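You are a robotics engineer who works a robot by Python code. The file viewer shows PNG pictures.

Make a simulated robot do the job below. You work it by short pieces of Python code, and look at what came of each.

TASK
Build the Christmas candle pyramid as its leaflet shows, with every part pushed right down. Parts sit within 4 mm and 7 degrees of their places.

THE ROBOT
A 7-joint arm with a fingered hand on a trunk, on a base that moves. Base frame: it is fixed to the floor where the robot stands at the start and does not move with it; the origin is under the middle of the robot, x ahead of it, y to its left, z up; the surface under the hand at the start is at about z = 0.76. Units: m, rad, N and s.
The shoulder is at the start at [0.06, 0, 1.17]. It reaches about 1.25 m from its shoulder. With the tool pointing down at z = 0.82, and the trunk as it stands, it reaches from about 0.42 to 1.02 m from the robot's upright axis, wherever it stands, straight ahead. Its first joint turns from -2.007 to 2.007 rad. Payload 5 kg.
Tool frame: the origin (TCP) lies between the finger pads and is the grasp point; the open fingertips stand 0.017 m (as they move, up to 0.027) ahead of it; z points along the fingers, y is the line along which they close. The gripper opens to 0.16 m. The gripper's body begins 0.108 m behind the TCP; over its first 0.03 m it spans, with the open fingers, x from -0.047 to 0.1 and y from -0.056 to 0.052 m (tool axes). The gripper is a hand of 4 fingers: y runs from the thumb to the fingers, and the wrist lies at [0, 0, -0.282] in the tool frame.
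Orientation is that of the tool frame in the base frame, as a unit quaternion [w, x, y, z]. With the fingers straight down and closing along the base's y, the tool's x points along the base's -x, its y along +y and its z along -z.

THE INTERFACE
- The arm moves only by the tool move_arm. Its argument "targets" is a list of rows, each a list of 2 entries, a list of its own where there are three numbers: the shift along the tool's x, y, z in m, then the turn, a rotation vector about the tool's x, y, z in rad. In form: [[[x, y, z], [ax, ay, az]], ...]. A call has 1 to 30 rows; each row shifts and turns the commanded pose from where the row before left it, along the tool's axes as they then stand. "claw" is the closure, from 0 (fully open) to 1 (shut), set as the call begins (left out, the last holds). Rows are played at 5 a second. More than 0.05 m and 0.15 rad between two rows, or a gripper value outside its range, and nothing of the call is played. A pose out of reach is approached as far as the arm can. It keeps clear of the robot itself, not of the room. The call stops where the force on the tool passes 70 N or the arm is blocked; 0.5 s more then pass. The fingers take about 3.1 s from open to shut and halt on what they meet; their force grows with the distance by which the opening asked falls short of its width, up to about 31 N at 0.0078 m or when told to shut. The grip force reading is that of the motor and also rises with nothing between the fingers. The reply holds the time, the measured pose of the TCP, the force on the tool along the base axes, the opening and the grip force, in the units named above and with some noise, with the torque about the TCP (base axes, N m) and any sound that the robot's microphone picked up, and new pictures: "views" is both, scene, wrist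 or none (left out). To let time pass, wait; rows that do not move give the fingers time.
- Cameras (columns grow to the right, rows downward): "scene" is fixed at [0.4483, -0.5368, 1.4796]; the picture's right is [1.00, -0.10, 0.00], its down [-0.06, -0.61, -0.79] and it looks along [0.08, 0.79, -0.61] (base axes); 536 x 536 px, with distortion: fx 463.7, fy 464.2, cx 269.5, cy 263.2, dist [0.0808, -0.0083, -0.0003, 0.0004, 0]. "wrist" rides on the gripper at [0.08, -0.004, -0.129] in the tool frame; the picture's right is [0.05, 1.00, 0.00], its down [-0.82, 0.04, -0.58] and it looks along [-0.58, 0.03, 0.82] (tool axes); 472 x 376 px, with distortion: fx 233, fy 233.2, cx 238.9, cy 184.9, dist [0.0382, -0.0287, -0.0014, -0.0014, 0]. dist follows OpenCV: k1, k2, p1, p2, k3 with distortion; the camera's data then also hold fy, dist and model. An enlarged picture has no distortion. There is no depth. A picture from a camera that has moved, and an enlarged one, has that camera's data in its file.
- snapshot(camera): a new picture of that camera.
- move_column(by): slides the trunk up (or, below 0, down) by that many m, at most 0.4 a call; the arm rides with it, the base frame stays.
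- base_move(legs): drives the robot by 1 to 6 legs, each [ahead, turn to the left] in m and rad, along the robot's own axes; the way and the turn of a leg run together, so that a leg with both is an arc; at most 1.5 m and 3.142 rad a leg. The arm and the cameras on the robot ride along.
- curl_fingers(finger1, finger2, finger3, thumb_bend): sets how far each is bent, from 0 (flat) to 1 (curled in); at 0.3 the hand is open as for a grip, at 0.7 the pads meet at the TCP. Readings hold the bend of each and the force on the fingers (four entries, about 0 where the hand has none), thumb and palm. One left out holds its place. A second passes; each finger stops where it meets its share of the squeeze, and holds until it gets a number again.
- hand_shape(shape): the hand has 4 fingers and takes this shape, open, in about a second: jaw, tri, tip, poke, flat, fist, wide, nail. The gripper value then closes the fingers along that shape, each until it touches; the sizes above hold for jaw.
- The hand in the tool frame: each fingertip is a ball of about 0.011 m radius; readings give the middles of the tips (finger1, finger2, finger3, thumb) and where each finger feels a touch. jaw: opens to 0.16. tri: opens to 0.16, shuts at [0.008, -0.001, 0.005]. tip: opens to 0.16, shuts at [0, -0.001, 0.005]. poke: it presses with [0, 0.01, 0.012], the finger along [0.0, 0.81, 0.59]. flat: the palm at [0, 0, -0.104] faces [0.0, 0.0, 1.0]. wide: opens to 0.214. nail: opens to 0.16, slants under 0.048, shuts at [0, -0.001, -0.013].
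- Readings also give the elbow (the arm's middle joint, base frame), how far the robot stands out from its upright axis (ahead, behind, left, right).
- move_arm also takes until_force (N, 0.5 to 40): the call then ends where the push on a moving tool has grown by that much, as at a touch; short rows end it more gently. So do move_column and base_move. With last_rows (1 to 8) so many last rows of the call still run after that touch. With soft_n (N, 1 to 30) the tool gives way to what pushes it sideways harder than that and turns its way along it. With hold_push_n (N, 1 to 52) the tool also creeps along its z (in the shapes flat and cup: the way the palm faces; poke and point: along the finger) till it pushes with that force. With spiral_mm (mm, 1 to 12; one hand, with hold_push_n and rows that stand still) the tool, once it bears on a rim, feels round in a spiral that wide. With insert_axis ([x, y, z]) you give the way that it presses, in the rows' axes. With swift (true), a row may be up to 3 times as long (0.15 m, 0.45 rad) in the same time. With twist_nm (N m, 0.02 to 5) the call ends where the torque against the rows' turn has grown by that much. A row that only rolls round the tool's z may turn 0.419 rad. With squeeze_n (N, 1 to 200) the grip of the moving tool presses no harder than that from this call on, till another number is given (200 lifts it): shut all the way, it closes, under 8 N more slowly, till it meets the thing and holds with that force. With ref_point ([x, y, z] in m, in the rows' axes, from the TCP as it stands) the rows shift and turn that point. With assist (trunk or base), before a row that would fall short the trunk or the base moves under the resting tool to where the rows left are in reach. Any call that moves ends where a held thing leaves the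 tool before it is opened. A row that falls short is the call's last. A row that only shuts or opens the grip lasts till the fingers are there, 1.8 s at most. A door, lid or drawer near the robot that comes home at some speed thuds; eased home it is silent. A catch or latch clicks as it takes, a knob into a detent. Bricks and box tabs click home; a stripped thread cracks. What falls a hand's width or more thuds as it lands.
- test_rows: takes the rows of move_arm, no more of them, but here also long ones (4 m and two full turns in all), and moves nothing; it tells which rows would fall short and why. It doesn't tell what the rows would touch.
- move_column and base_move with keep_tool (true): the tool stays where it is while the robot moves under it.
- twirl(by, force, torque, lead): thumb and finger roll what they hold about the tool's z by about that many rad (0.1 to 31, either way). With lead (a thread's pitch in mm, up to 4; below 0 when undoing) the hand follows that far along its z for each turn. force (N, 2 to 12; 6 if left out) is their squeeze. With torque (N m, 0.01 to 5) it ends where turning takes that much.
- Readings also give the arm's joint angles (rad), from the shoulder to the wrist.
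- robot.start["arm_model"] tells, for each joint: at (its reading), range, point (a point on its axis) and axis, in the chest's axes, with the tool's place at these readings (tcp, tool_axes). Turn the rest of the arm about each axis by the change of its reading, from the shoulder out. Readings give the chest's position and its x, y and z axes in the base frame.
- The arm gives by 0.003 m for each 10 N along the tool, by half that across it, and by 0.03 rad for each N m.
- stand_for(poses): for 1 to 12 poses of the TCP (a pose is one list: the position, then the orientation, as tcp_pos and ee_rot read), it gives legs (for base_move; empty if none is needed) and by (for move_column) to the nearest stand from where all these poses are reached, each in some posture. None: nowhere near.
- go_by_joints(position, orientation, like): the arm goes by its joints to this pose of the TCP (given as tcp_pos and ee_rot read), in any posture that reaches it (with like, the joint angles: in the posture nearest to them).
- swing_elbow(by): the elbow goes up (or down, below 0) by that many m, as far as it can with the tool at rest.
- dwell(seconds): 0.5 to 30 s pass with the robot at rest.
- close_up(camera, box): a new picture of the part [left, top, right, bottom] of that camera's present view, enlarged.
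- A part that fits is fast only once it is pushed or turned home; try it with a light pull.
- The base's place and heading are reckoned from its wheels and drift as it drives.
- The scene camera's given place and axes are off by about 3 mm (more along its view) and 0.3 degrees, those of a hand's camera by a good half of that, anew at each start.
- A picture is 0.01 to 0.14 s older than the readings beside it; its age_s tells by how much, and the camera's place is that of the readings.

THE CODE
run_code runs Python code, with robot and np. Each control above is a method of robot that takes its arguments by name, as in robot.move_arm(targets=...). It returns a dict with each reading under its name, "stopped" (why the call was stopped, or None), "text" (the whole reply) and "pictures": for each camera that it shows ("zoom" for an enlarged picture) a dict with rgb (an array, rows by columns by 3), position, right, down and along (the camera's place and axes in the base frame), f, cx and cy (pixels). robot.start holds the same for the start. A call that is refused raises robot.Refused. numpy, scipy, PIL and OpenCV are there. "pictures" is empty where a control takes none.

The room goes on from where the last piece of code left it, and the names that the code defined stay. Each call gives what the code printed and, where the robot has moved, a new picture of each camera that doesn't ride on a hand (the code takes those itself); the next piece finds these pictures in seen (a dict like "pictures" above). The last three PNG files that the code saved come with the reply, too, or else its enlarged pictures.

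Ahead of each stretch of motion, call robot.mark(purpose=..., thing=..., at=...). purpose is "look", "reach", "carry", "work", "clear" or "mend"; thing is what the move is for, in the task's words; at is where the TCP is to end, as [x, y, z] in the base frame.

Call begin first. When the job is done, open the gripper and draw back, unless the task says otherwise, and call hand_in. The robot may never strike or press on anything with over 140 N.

Request:
begin()

```text
The code runs in /workdir/runs/start0.
time: 0.0
tcp_pos: [0.6889, 0.2637, 1.0603]
ee_rot: [0.0, -0.001, 1.0, 0.0]
force: [0.7, 0.4, -0.5]
wrist_torque: [0.0, -0.03, 0.02]
width: 0.1598
grasp_force: 0.0
shape: jaw
bend: [0.3, 0.3, 0.3, 0.3]
finger forces: [0.0, 0.0, 0.0, 0.0, 0.1, 0.0]
fingertips: [[0.0308, 0.0898, 0.0067], [0.0005, 0.0903, 0.0071], [-0.0298, 0.0896, 0.0071], [0.0002, -0.0922, 0.0045]]
joint angles: [-0.286, 0.522, 0.148, 1.689, -0.091, 0.935, -1.101]
elbow: [0.3346, 0.0867, 1.5817]
trunk travel left (down, up): [-0.525, 0.465]
robot x, y, heading: [0.0003, -0.0026, -0.001]
stands out: [0.754, 0.31, 0.366, 0.35]
chest position: [-0.0006, -0.0004, 1.1688]
chest axes: [[1.0, 0.0, -0.0001], [0.0, 1.0, -0.0002], [0.0001, 0.0002, 1.0]]
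at 0 s; pictures: scene
```

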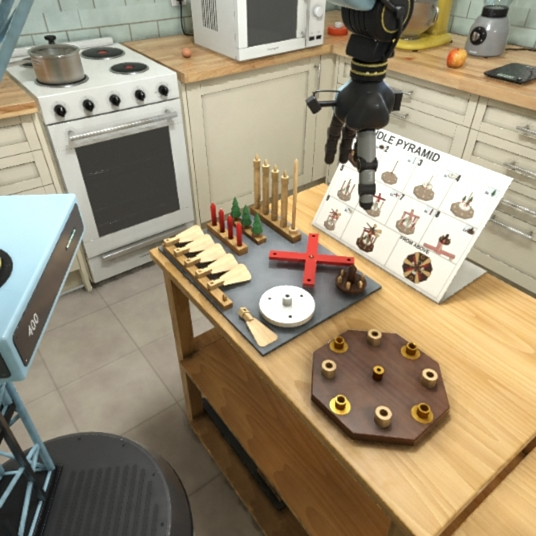

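```python
from PIL import Image
import cv2
print(robot.start.keys())
print(robot.start['arm_model'])
def save(p,name,scale=1):
    im=Image.fromarray(np.asarray(p['rgb']).astype(np.uint8))
    if scale!=1: im=im.resize((int(im.width*scale),int(im.height*scale)),Image.LANCZOS)
    im.save(name)
def zoom(cam,box,name=None,scale=1):
    r=robot.close_up(camera=cam,box=box)
    p=r['pictures']['zoom']
    if name: save(p,name,scale)
    return p
z1=zoom('scene',[310,115,520,315],'z1.png')
print({k:(v if k!='rgb' else v.shape) for k,v in z1.items()})
z2=zoom('scene',[150,140,390,370],'z2.png')
w=robot.snapshot(camera='wrist')['pictures']['wrist']; save(w,'w.png',2)
print({k:(v if k!='rgb' else v.shape) for k,v in w.items()})
print({k:(v if k!='rgb' else v.shape) for k,v in robot.start['pictures']['scene'].items()})
```

```text
dict_keys(['stopped', 'text', 'time', 'tcp_pos', 'ee_rot', 'force', 'wrist_torque', 'width', 'grasp_force', 'shape', 'bend', 'finger forces', 'fingertips', 'joint angles', 'elbow', 'trunk travel left (down, up)', 'robot x, y, heading', 'stands out', 'chest position', 'chest axes', 'pictures', 'arm_model'])
{'at': [-0.28641, 0.52238, 0.14888, 1.68983, -0.09111, 0.93567, -1.10078], 'range': [[-1.95477, 1.95477], [-0.31416, 2.70526], [-2.56563, 2.56563], [0.03491, 2.56563], [-2.86234, 2.86234], [-2.00713, 2.00713], [-3.00197, 3.00197]], 'point': [[0.0599, -0.0002, -0.0999], [0.0599, -0.0002, 0.0001], [0.1316, 0.0209, 0.1299], [0.3325, 0.0867, 0.4114], [0.4629, 0.1485, 0.3586], [0.6878, 0.2629, 0.1729], [0.6878, 0.263, 0.1029]], 'axis': [[0.0001, 0.0002, -1.0], [-0.2825, 0.9593, 0.0001], [0.4786, 0.1408, 0.8667], [-0.4027, 0.9123, 0.0742], [0.7179, 0.3651, -0.5928], [-0.4527, 0.8917, 0.0009], [0.0001, 0.0011, -1.0]], 'slides': [False, False, False, False,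 False, False, False], 'tcp': [0.6879, 0.2632, -0.1088], 'tool_axes': [[-1.0, 0.0001, -0.0001], [0.0001, 1.0, 0.0011], [0.0001, 0.0011, -1.0]]}
{'position': array([ 0.4483, -0.5368,  1.4796]), 'right': array([ 0.9954, -0.0953,  0.    ]), 'down': array([-0.0585, -0.6114, -0.7892]), 'along': array([ 0.0752,  0.7856, -0.6142]), 'f': 1214.3, 'cx': -105.1, 'cy': 392.4, 'age_s': 0.039, 'rgb': (536, 536, 3)}
{'position': array([0.6093, 0.2604, 1.1889]), 'right': array([-5.100e-02,  9.987e-01,  1.000e-04]), 'down': array([0.8157, 0.0415, 0.5769]), 'along': array([ 0.5761,  0.0295, -0.8168]), 'f': 233.0, 'cx': 238.9, 'cy': 184.9, 'fy': 233.2, 'dist': array([ 0.0382, -0.0287, -0.0014, -0.0014,  0.    ]), 'model': 'radial', 'age_s': 0.031, 'rgb': (376, 472, 3)}
{'position': array([ 0.4483, -0.5368,  1.4796]), 'right': array([ 0.9954, -0.0953,  0.    ]), 'down': array([-0.0585, -0.6114, -0.7892]), 'along': array([ 0.0752,  0.7856, -0.6142]), 'f': 463.7, 'cx': 269.5, 'cy': 263.2, 'fy': 464.2, 'dist': array([ 0.0808, -0.0083, -0.0003,  0.0004,  0.    ]), 'model': 'radial', 'age_s': 0.039, 'rgb': (536, 536, 3)}
at 0 s; pictures: z1.png, z2.png, w.png
```

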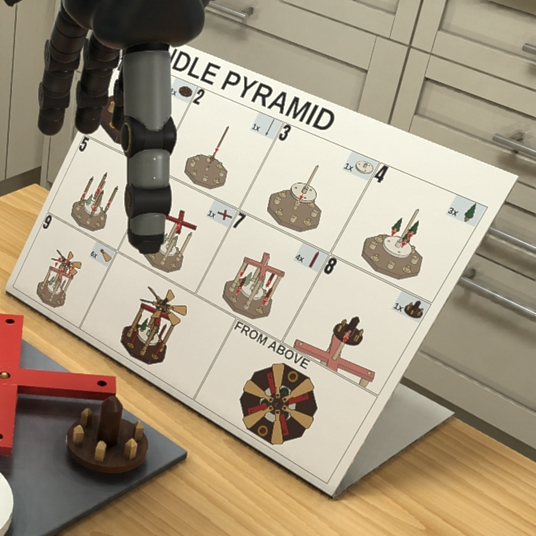

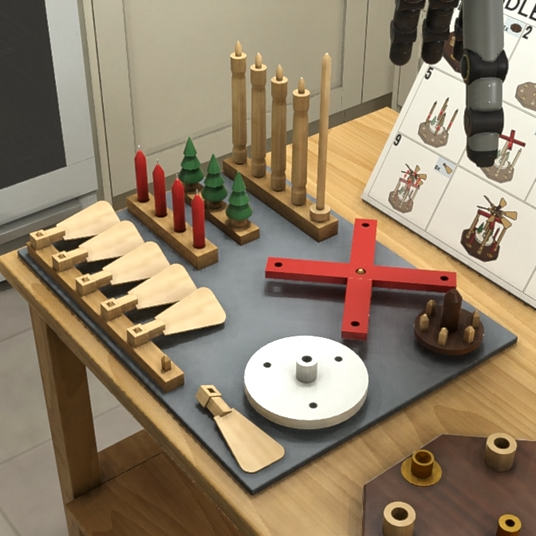

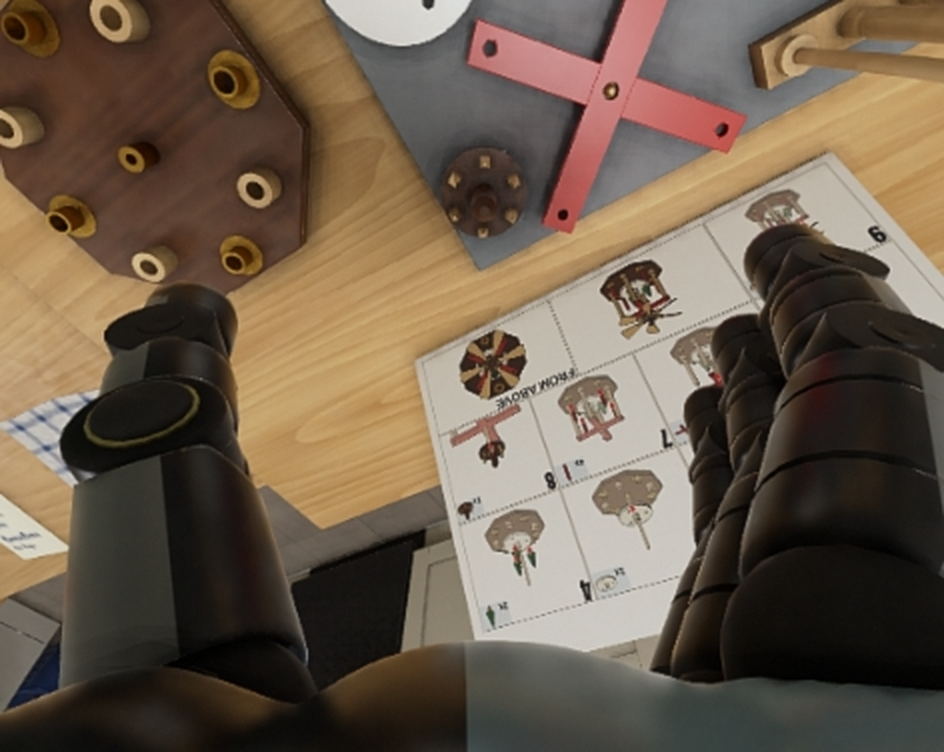

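```python
zoom('scene',[375,150,435,210],'z1.png',1.6)
zoom('scene',[410,165,500,255],'z2.png',1.6)
zoom('scene',[385,205,475,295],'z3.png',1.6)
```

```text
at 0 s; pictures: z1.png, z2.png, z3.png
```

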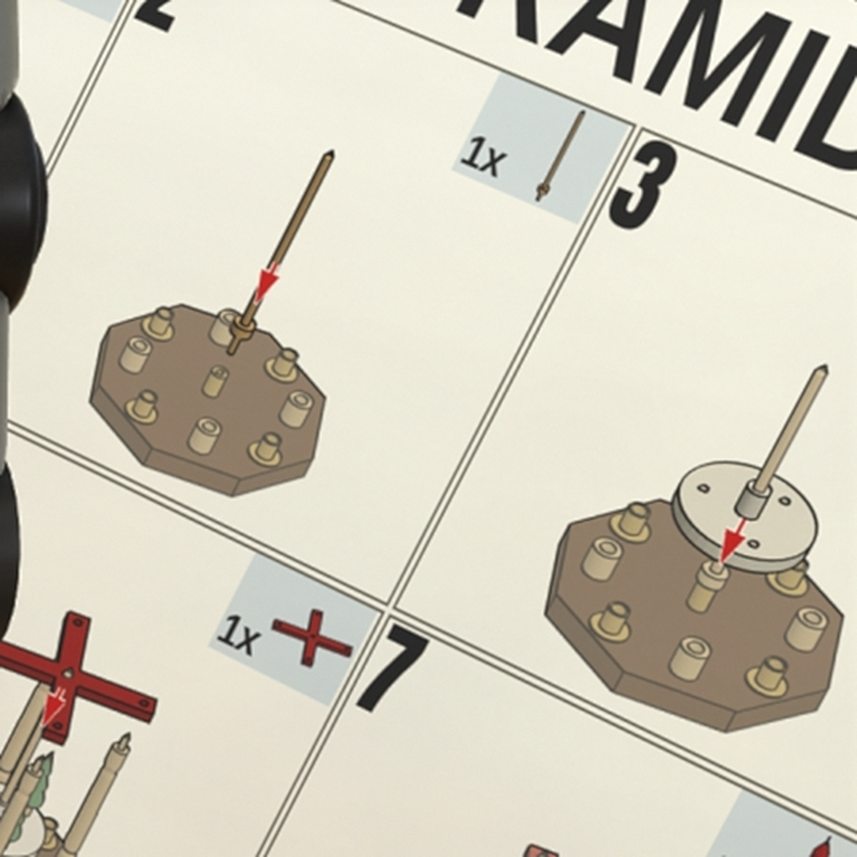

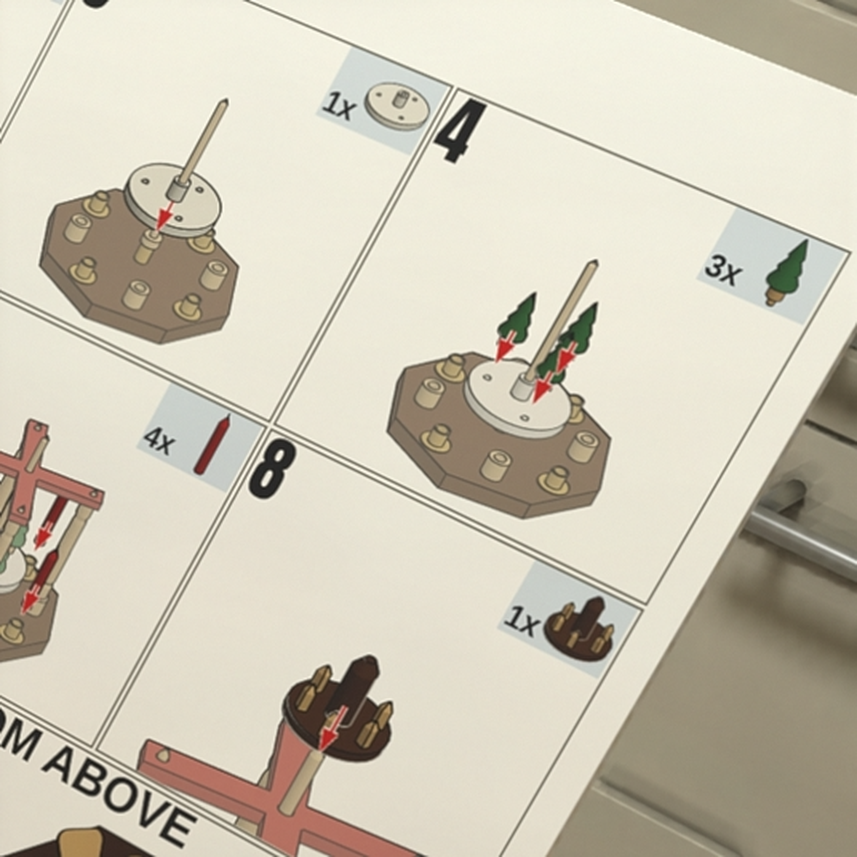

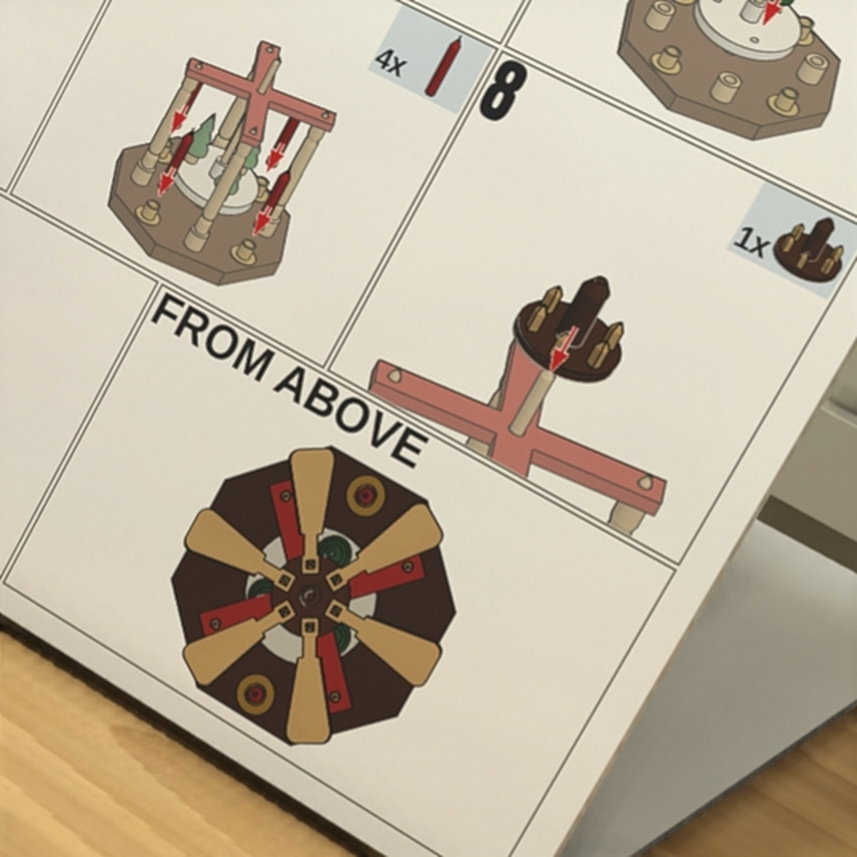

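```python
zoom('scene',[318,165,398,245],'z1.png',1.6)
zoom('scene',[340,205,410,275],'z2.png',1.6)
zoom('wrist',[200,100,380,330],'z3.png',1.8)
```

```text
at 0 s; pictures: z1.png, z2.png, z3.png
```

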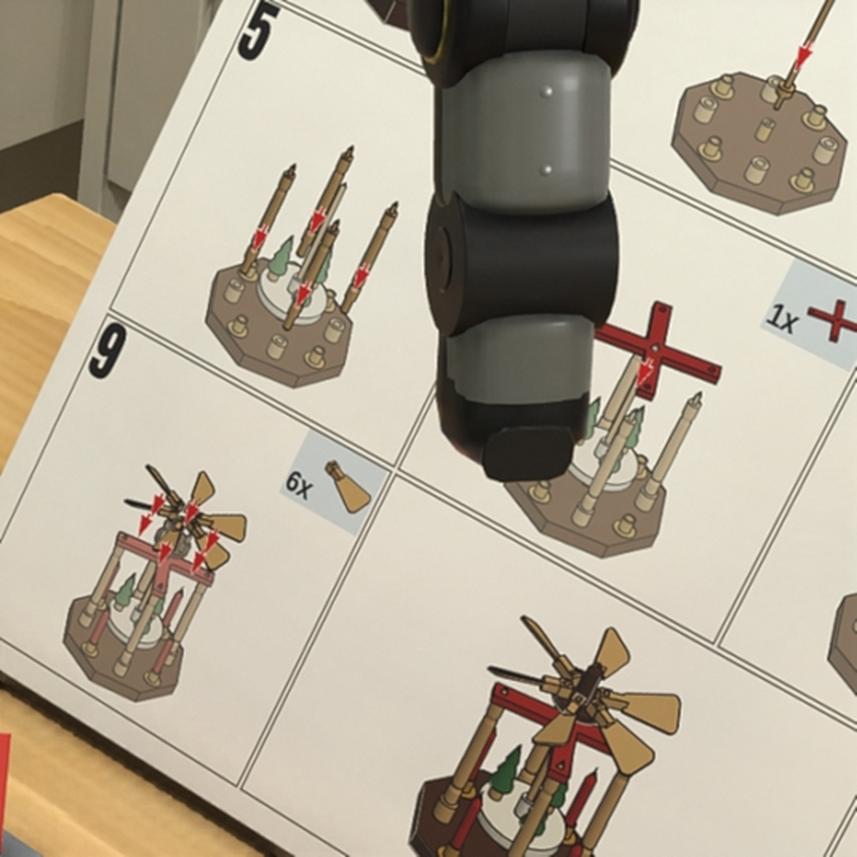

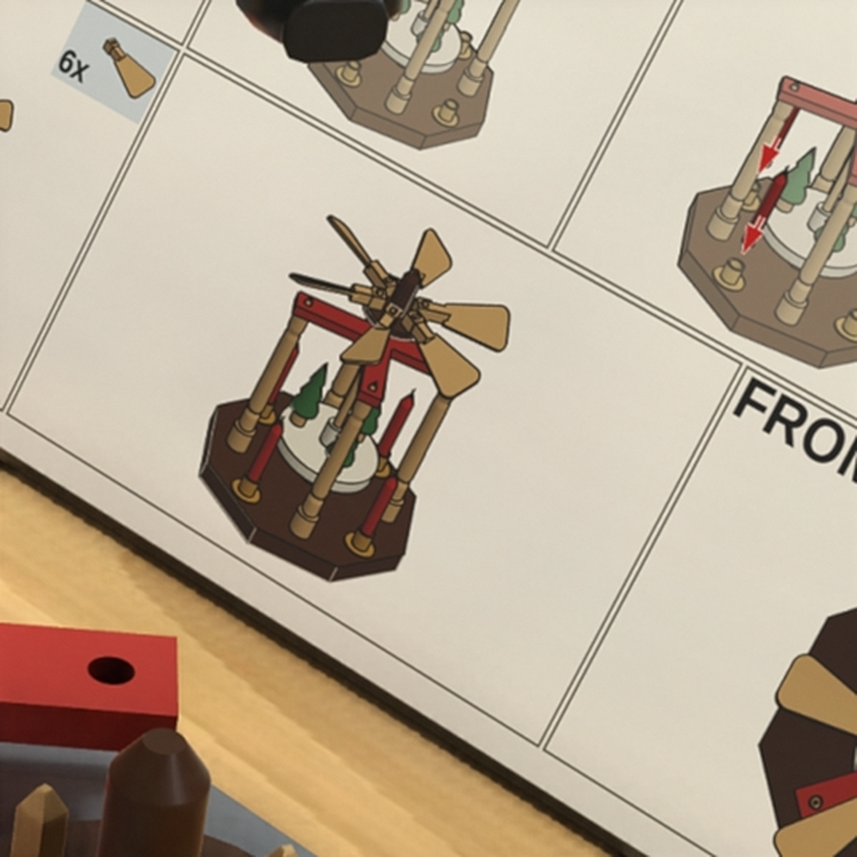

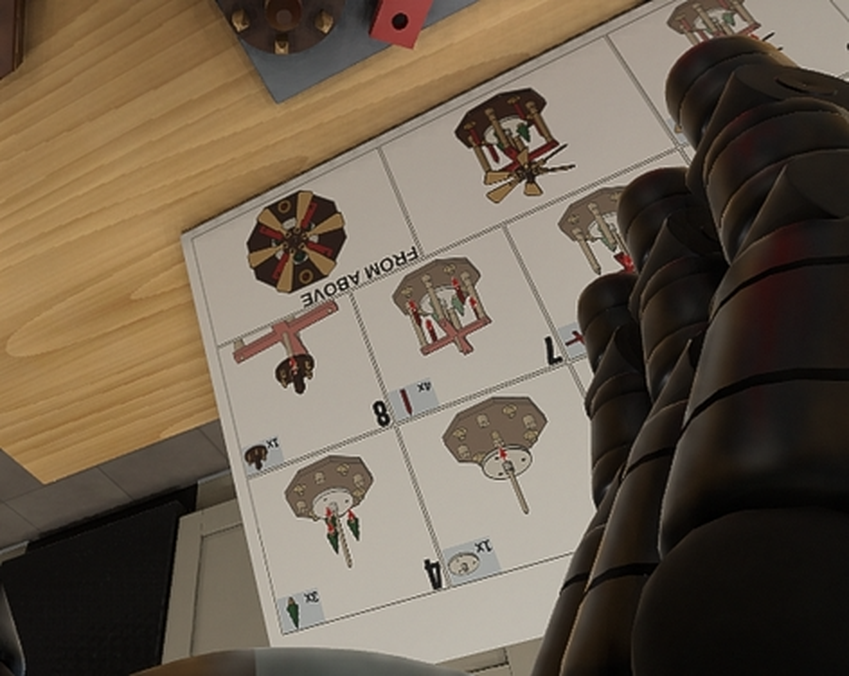

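```python
Z={}
Z['rack']=zoom('scene',[230,150,325,245],'z1.png',1.8)
Z['trees']=zoom('scene',[195,185,285,275],'z2.png',1.8)
Z['blades']=zoom('scene',[155,215,255,315],'z3.png',1.8)
```

```text
at 0 s; pictures: z1.png, z2.png, z3.png
```

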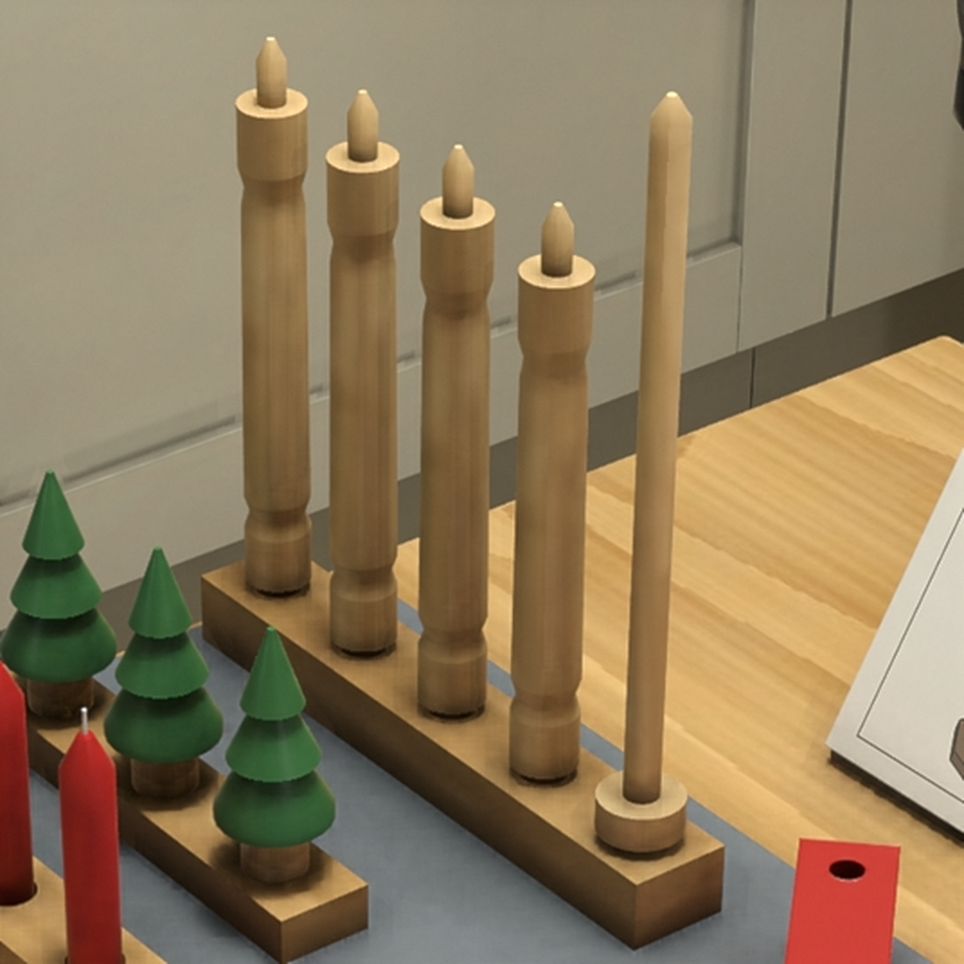

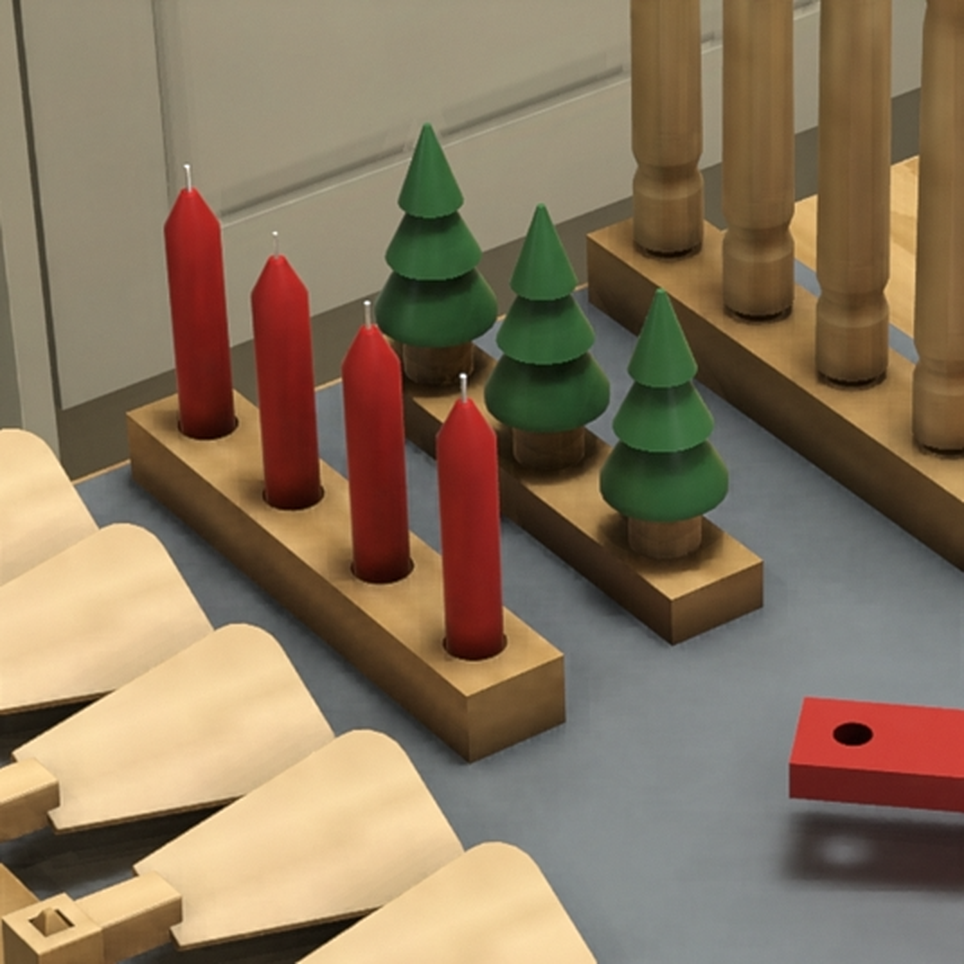

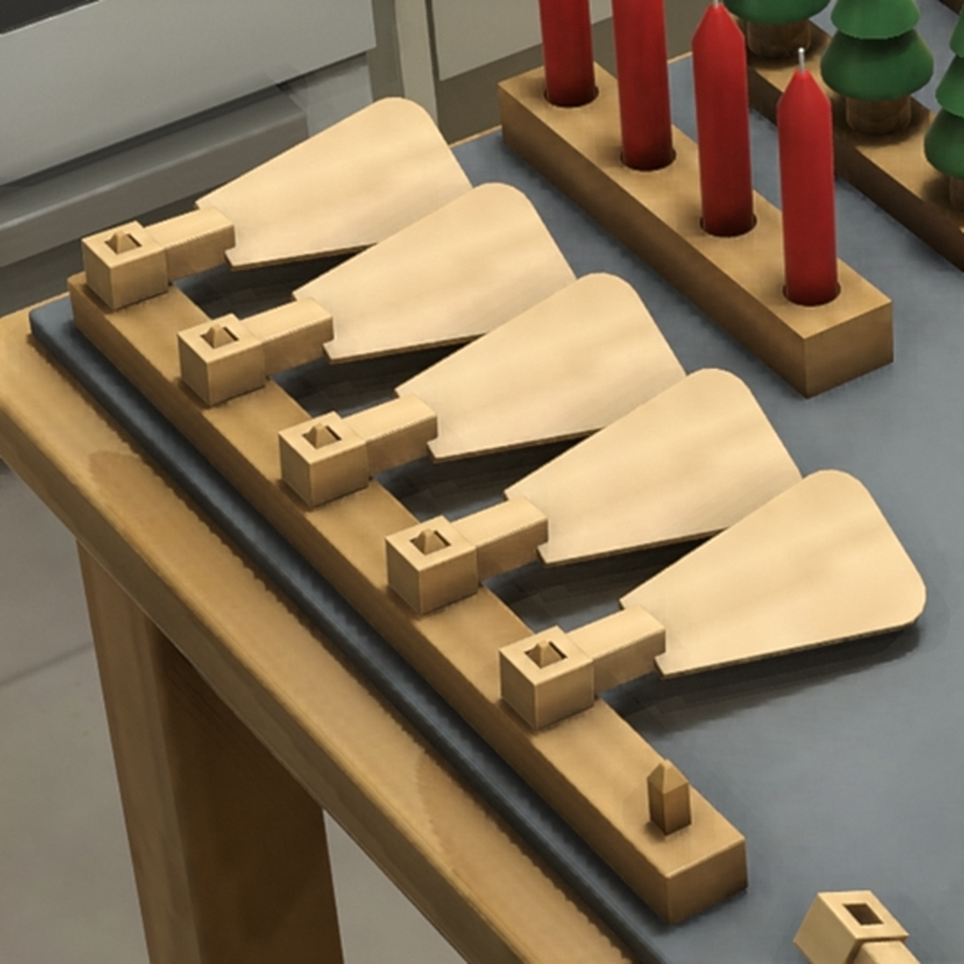

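```python
Z['disc']=zoom('scene',[230,270,320,360],'z1.png',1.8)
Z['cross']=zoom('scene',[265,215,375,325],'z2.png',1.8)
Z['base']=zoom('scene',[305,310,455,460],'z3.png',1.8)
```

```text
at 0 s; pictures: z1.png, z2.png, z3.png
```

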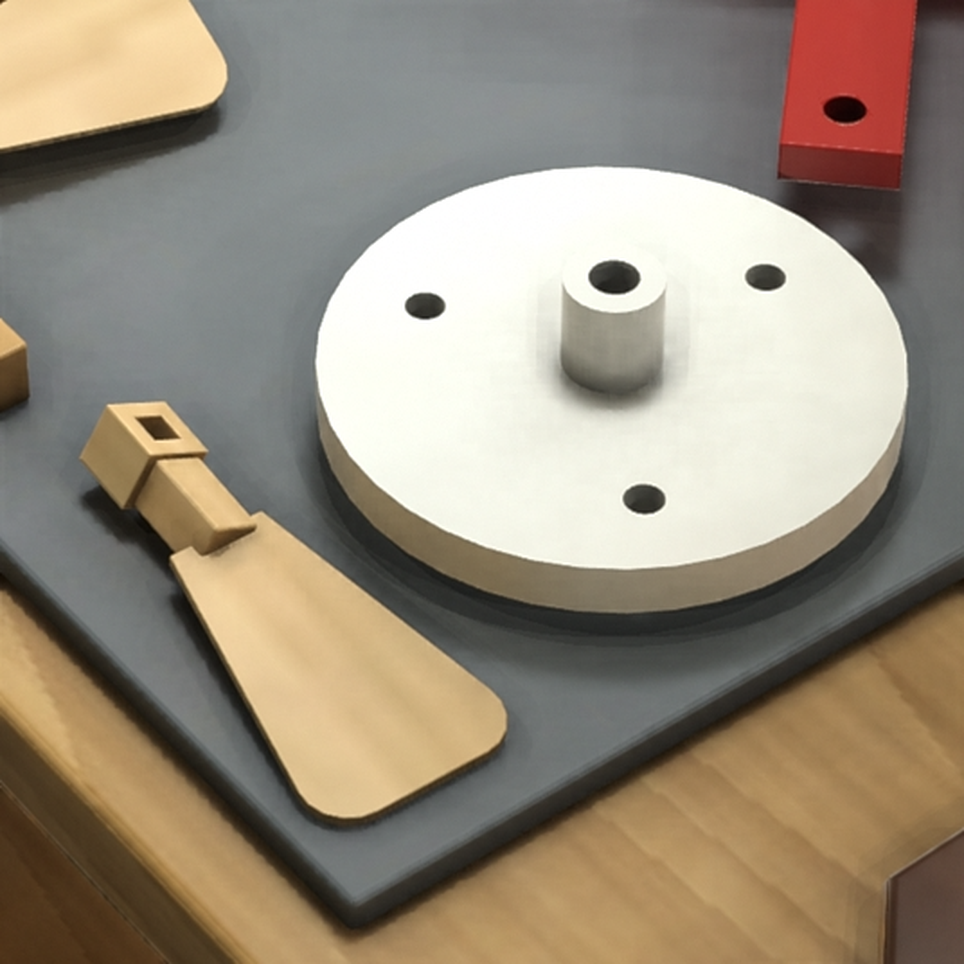

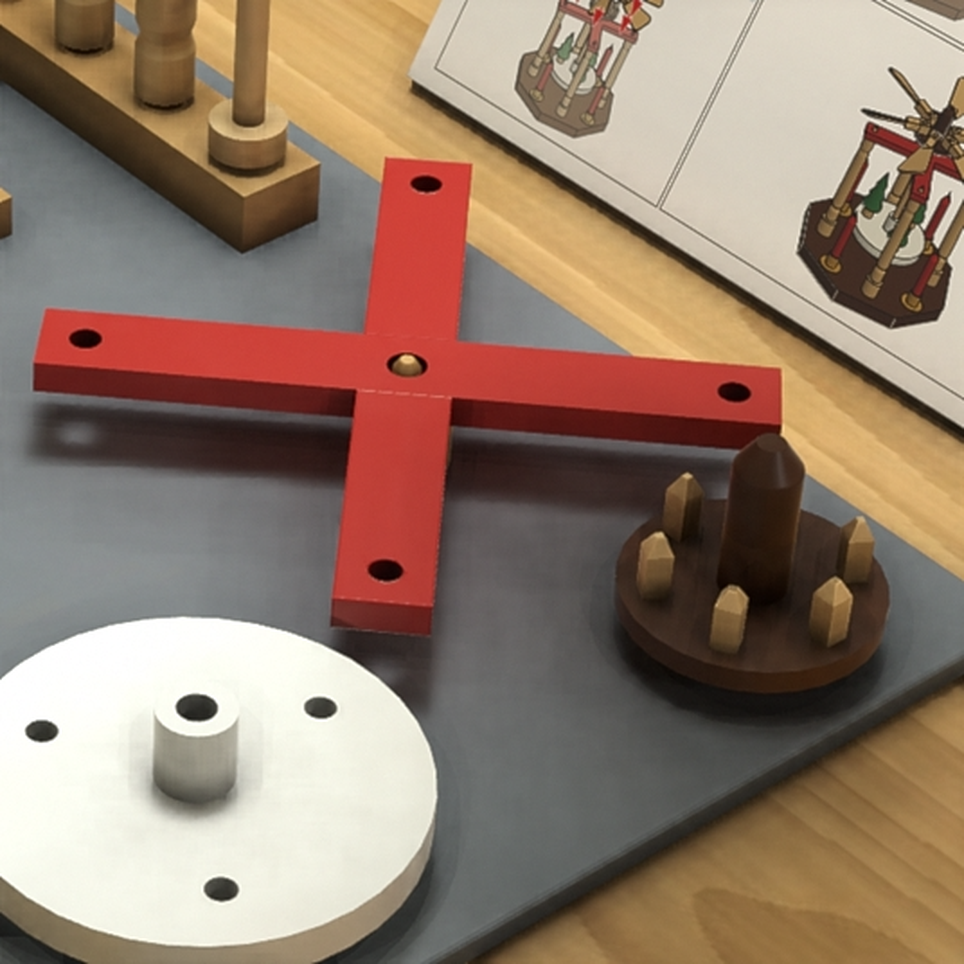

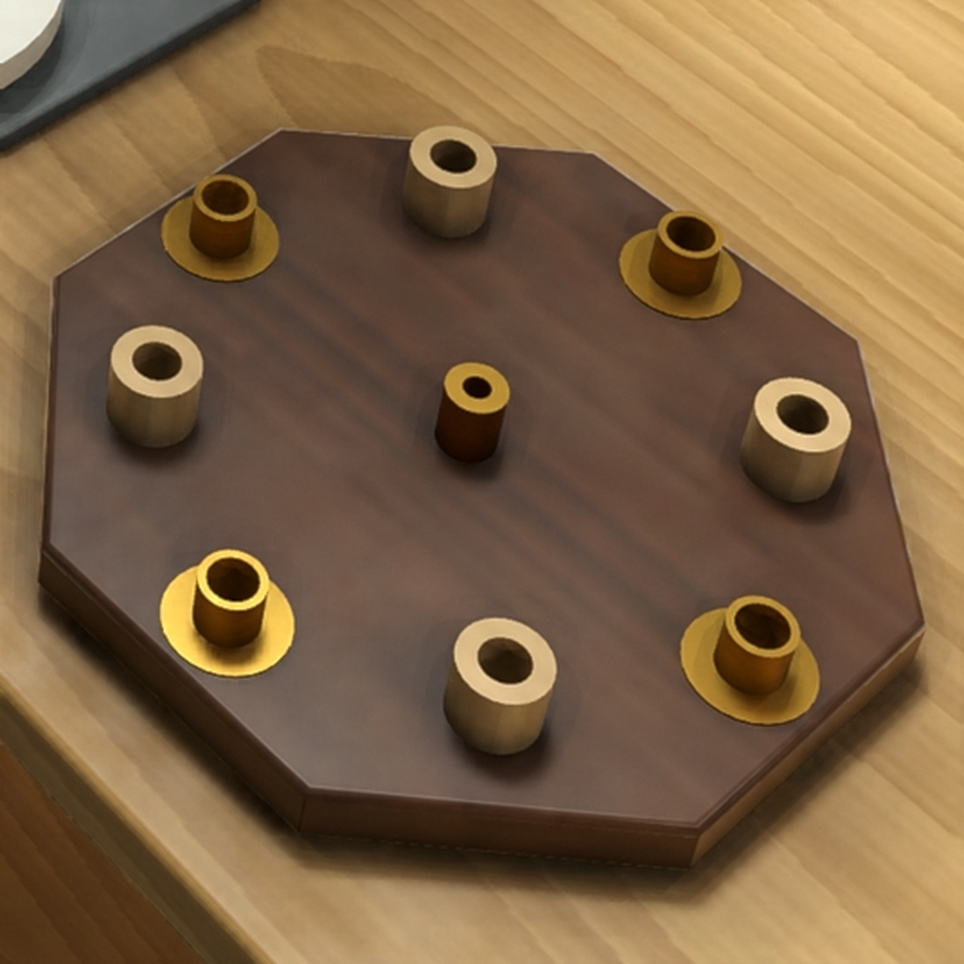

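```python
Z['wbase']=zoom('wrist',[0,0,160,160],'z1.png',2.4)
Z['wcross']=zoom('wrist',[200,0,380,140],'z2.png',2.2)
Z['wsp']=zoom('wrist',[360,0,472,80],'z3.png',2.2)
for k in ['wbase','wcross','wsp']: print(k,{a:(v if a!='rgb' else v.shape) for a,v in Z[k].items()})
```

```text
wbase {'position': array([0.6093, 0.2604, 1.1889]), 'right': array([-5.100e-02,  9.987e-01,  1.000e-04]), 'down': array([0.8157, 0.0415, 0.5769]), 'along': array([ 0.5761,  0.0295, -0.8168]), 'f': 539.4, 'cx': 580.6, 'cy': 432.4, 'age_s': 0.031, 'rgb': (376, 472, 3)}
wcross {'position': array([0.6093, 0.2604, 1.1889]), 'right': array([-5.100e-02,  9.987e-01,  1.000e-04]), 'down': array([0.8157, 0.0415, 0.5769]), 'along': array([ 0.5761,  0.0295, -0.8168]), 'f': 615.6, 'cx': 102.2, 'cy': 487.7, 'age_s': 0.031, 'rgb': (376, 472, 3)}
wsp {'position': array([0.6093, 0.2604, 1.1889]), 'right': array([-5.100e-02,  9.987e-01,  1.000e-04]), 'down': array([0.8157, 0.0415, 0.5769]), 'along': array([ 0.5761,  0.0295, -0.8168]), 'f': 930.8, 'cx': -478.6, 'cy': 769.3, 'age_s': 0.031, 'rgb': (376, 472, 3)}
at 0 s; pictures: z1.png, z2.png, z3.png
```

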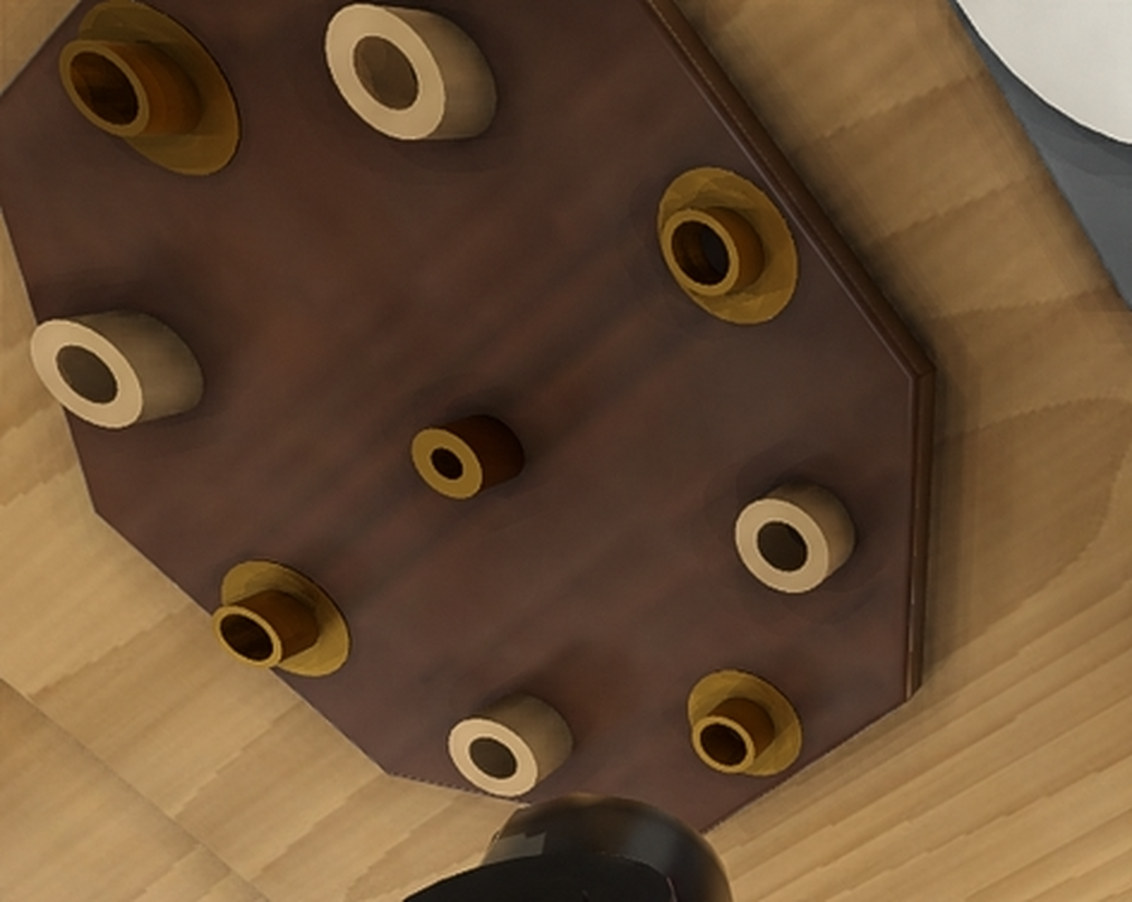

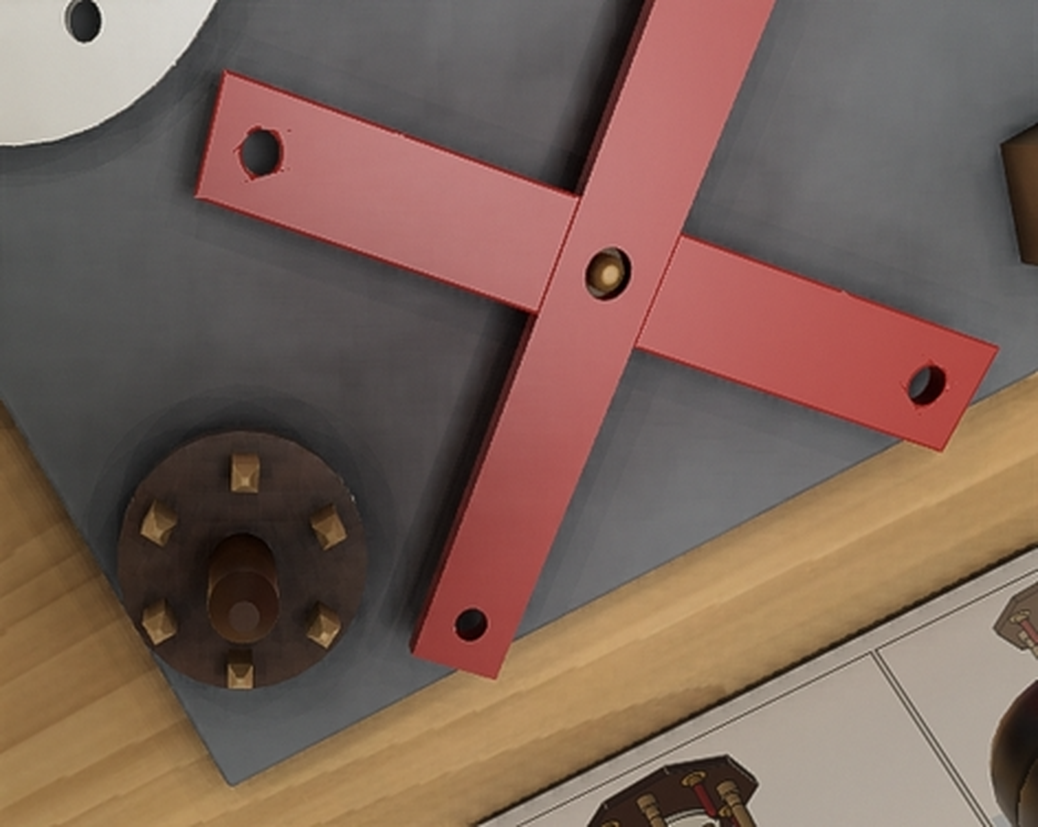

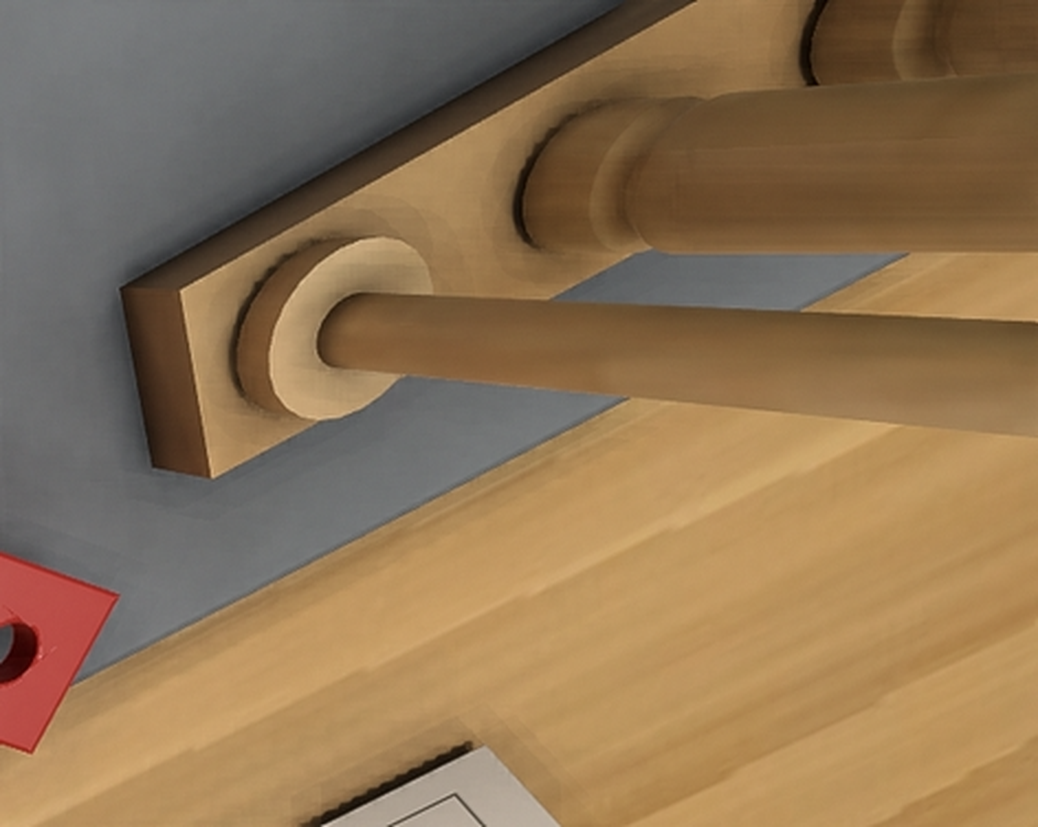

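```python
from scipy.spatial.transform import Rotation as Rot
from scipy.optimize import least_squares
np.set_printoptions(precision=4,suppress=True,linewidth=150)
def camR(p):
    M=np.array([p['right'],p['down'],p['along']],float)
    U,S,Vt=np.linalg.svd(M); return U@Vt
def ray(p,u,v,s=1):
    u=(u+0.5)/s-0.5; v=(v+0.5)/s-0.5
    if 'dist' in p:
        K=np.array([[p['f'],0,p['cx']],[0,p['fy'],p['cy']],[0,0,1]])
        x,y=cv2.undistortPoints(np.array([[[u,v]]],float),K,np.array(p['dist']))[0,0]
    else:
        x=(u-p['cx'])/p['f']; y=(v-p['cy'])/p['f']
    d=camR(p).T@np.array([x,y,1.]); return np.array(p['position'],float),d/np.linalg.norm(d)
def proj(p,X,s=1):
    X=np.atleast_2d(np.array(X,float)); c=(X-np.array(p['position']))@camR(p).T
    x=c[:,0]/c[:,2]; y=c[:,1]/c[:,2]
    if 'dist' in p:
        k1,k2,p1,p2,k3=p['dist']; r2=x*x+y*y; f=1+k1*r2+k2*r2*r2+k3*r2**3
        x,y=x*f+2*p1*x*y+p2*(r2+2*x*x), y*f+p1*(r2+2*y*y)+2*p2*x*y
    uv=np.c_[x*p['f']+p['cx'],y*p.get('fy',p['f'])+p['cy']]
    uv=(uv+0.5)*s-0.5
    return uv if len(uv)>1 else uv[0]
def tri(rays):
    A=np.zeros((3,3));b=np.zeros(3)
    for o,d in rays:
        M=np.eye(3)-np.outer(d,d);A+=M;b+=M@o
    X=np.linalg.solve(A,b)
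    return X,[round(1000*np.linalg.norm(np.cross(X-o,d)),2) for o,d in rays]
def onz(r,z):
    o,d=r; return o+d*(z-o[2])/d[2]
pairs={
'center':(('base',477,387),('wbase',447,463)),
'P_far':(('base',453,156),('wbase',782,545)),
'P_left':(('base',157,361),('wbase',385,72)),
'P_near':(('base',506,661),('wbase',86,373)),
'P_right':(('base',803,413),('wbase',492,757)),
'C_fl':(('base',225,197),('wbase',700,251)),
'C_fr':(('base',690,235),('wbase',723,744)),
'C_nr':(('base',762,625),('wbase',247,636)),
'C_nl':(('base',233,579),('wbase',104,88)),
'X_near':(('cross',385,570),('wcross',261,152)),
'X_far':(('cross',426,184),('wcross',927,384)),
'X_right':(('cross',734,392),('wcross',471,624)),
'X_c':(('cross',407,364),('wcross',608,273)),
'hubtop':(('cross',769,440),('wcross',243,616)),
'dischole':(('disc',765,277),('wcross',84,20)),
'rackc':(('rack',637,884),('wsp',180,289)),
'rackc2':(('rack',725,845),('wsp',211,477)),
'rackb':(('rack',635,948),('wsp',122,288)),
}
SC={'base':1.8,'cross':1.8,'disc':1.8,'rack':1.8,'trees':1.8,'blades':1.8,'wbase':2.4,'wcross':2.2,'wsp':2.2}
P0={}
for k,v in pairs.items():
    X,e=tri([ray(Z[n],u,vv,SC[n]) for n,u,vv in v]); P0[k]=X; print(k,X,e)
```

```text
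center [ 0.7005 -0.0011  0.7989] [np.float64(0.07), np.float64(0.07)]
P_far [0.7183 0.0876 0.7983] [np.float64(0.05), np.float64(0.05)]
P_left [0.6117 0.0166 0.7991] [np.float64(0.25), np.float64(0.25)]
P_near [ 0.6826 -0.09    0.7992] [np.float64(0.36), np.float64(0.36)]
P_right [ 0.7891 -0.0191  0.7991] [np.float64(0.14), np.float64(0.14)]
C_fl [0.6458 0.081  0.7946] [np.float64(0.27), np.float64(0.27)]
C_fr [0.7827 0.0532 0.794 ] [np.float64(0.33), np.float64(0.33)]
C_nr [ 0.7548 -0.083   0.795 ] [np.float64(0.16), np.float64(0.16)]
C_nl [ 0.6184 -0.0557  0.7954] [np.float64(0.21), np.float64(0.21)]
X_near [0.6159 0.2693 0.7938] [np.float64(0.16), np.float64(0.16)]
X_far [0.6577 0.449  0.7905] [np.float64(0.21), np.float64(0.21)]
X_right [0.7255 0.3378 0.7924] [np.float64(0.29), np.float64(0.29)]
X_c [0.6367 0.3586 0.7928] [np.float64(0.21), np.float64(0.21)]
hubtop [0.7154 0.2706 0.8289] [np.float64(0.58), np.float64(0.58)]
dischole [0.5925 0.2263 0.7859] [np.float64(0.15), np.float64(0.15)]
rackc [0.6051 0.4634 0.7798] [np.float64(0.53), np.float64(0.53)]
rackc2 [0.6309 0.4797 0.7793] [np.float64(0.35), np.float64(0.35)]
rackb [0.6053 0.4635 0.7593] [np.float64(0.52), np.float64(0.52)]
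at 0 s; pictures: none, as the robot has not moved
```

```python
Z['hand0']=zoom('scene',[295,50,455,210],'z1.png',1.8)
Z['loose']=zoom('scene',[232,298,284,350],'z2.png',1.6)
Z['bl5']=zoom('scene',[200,255,256,311],'z3.png',1.6)
SC.update(hand0=1.8,loose=1.6,bl5=1.6)
for k in ['loose','bl5']: print(Z[k]['f'])
```

```text
4786.2
4444.3
at 0 s; pictures: z1.png, z2.png, z3.png
```

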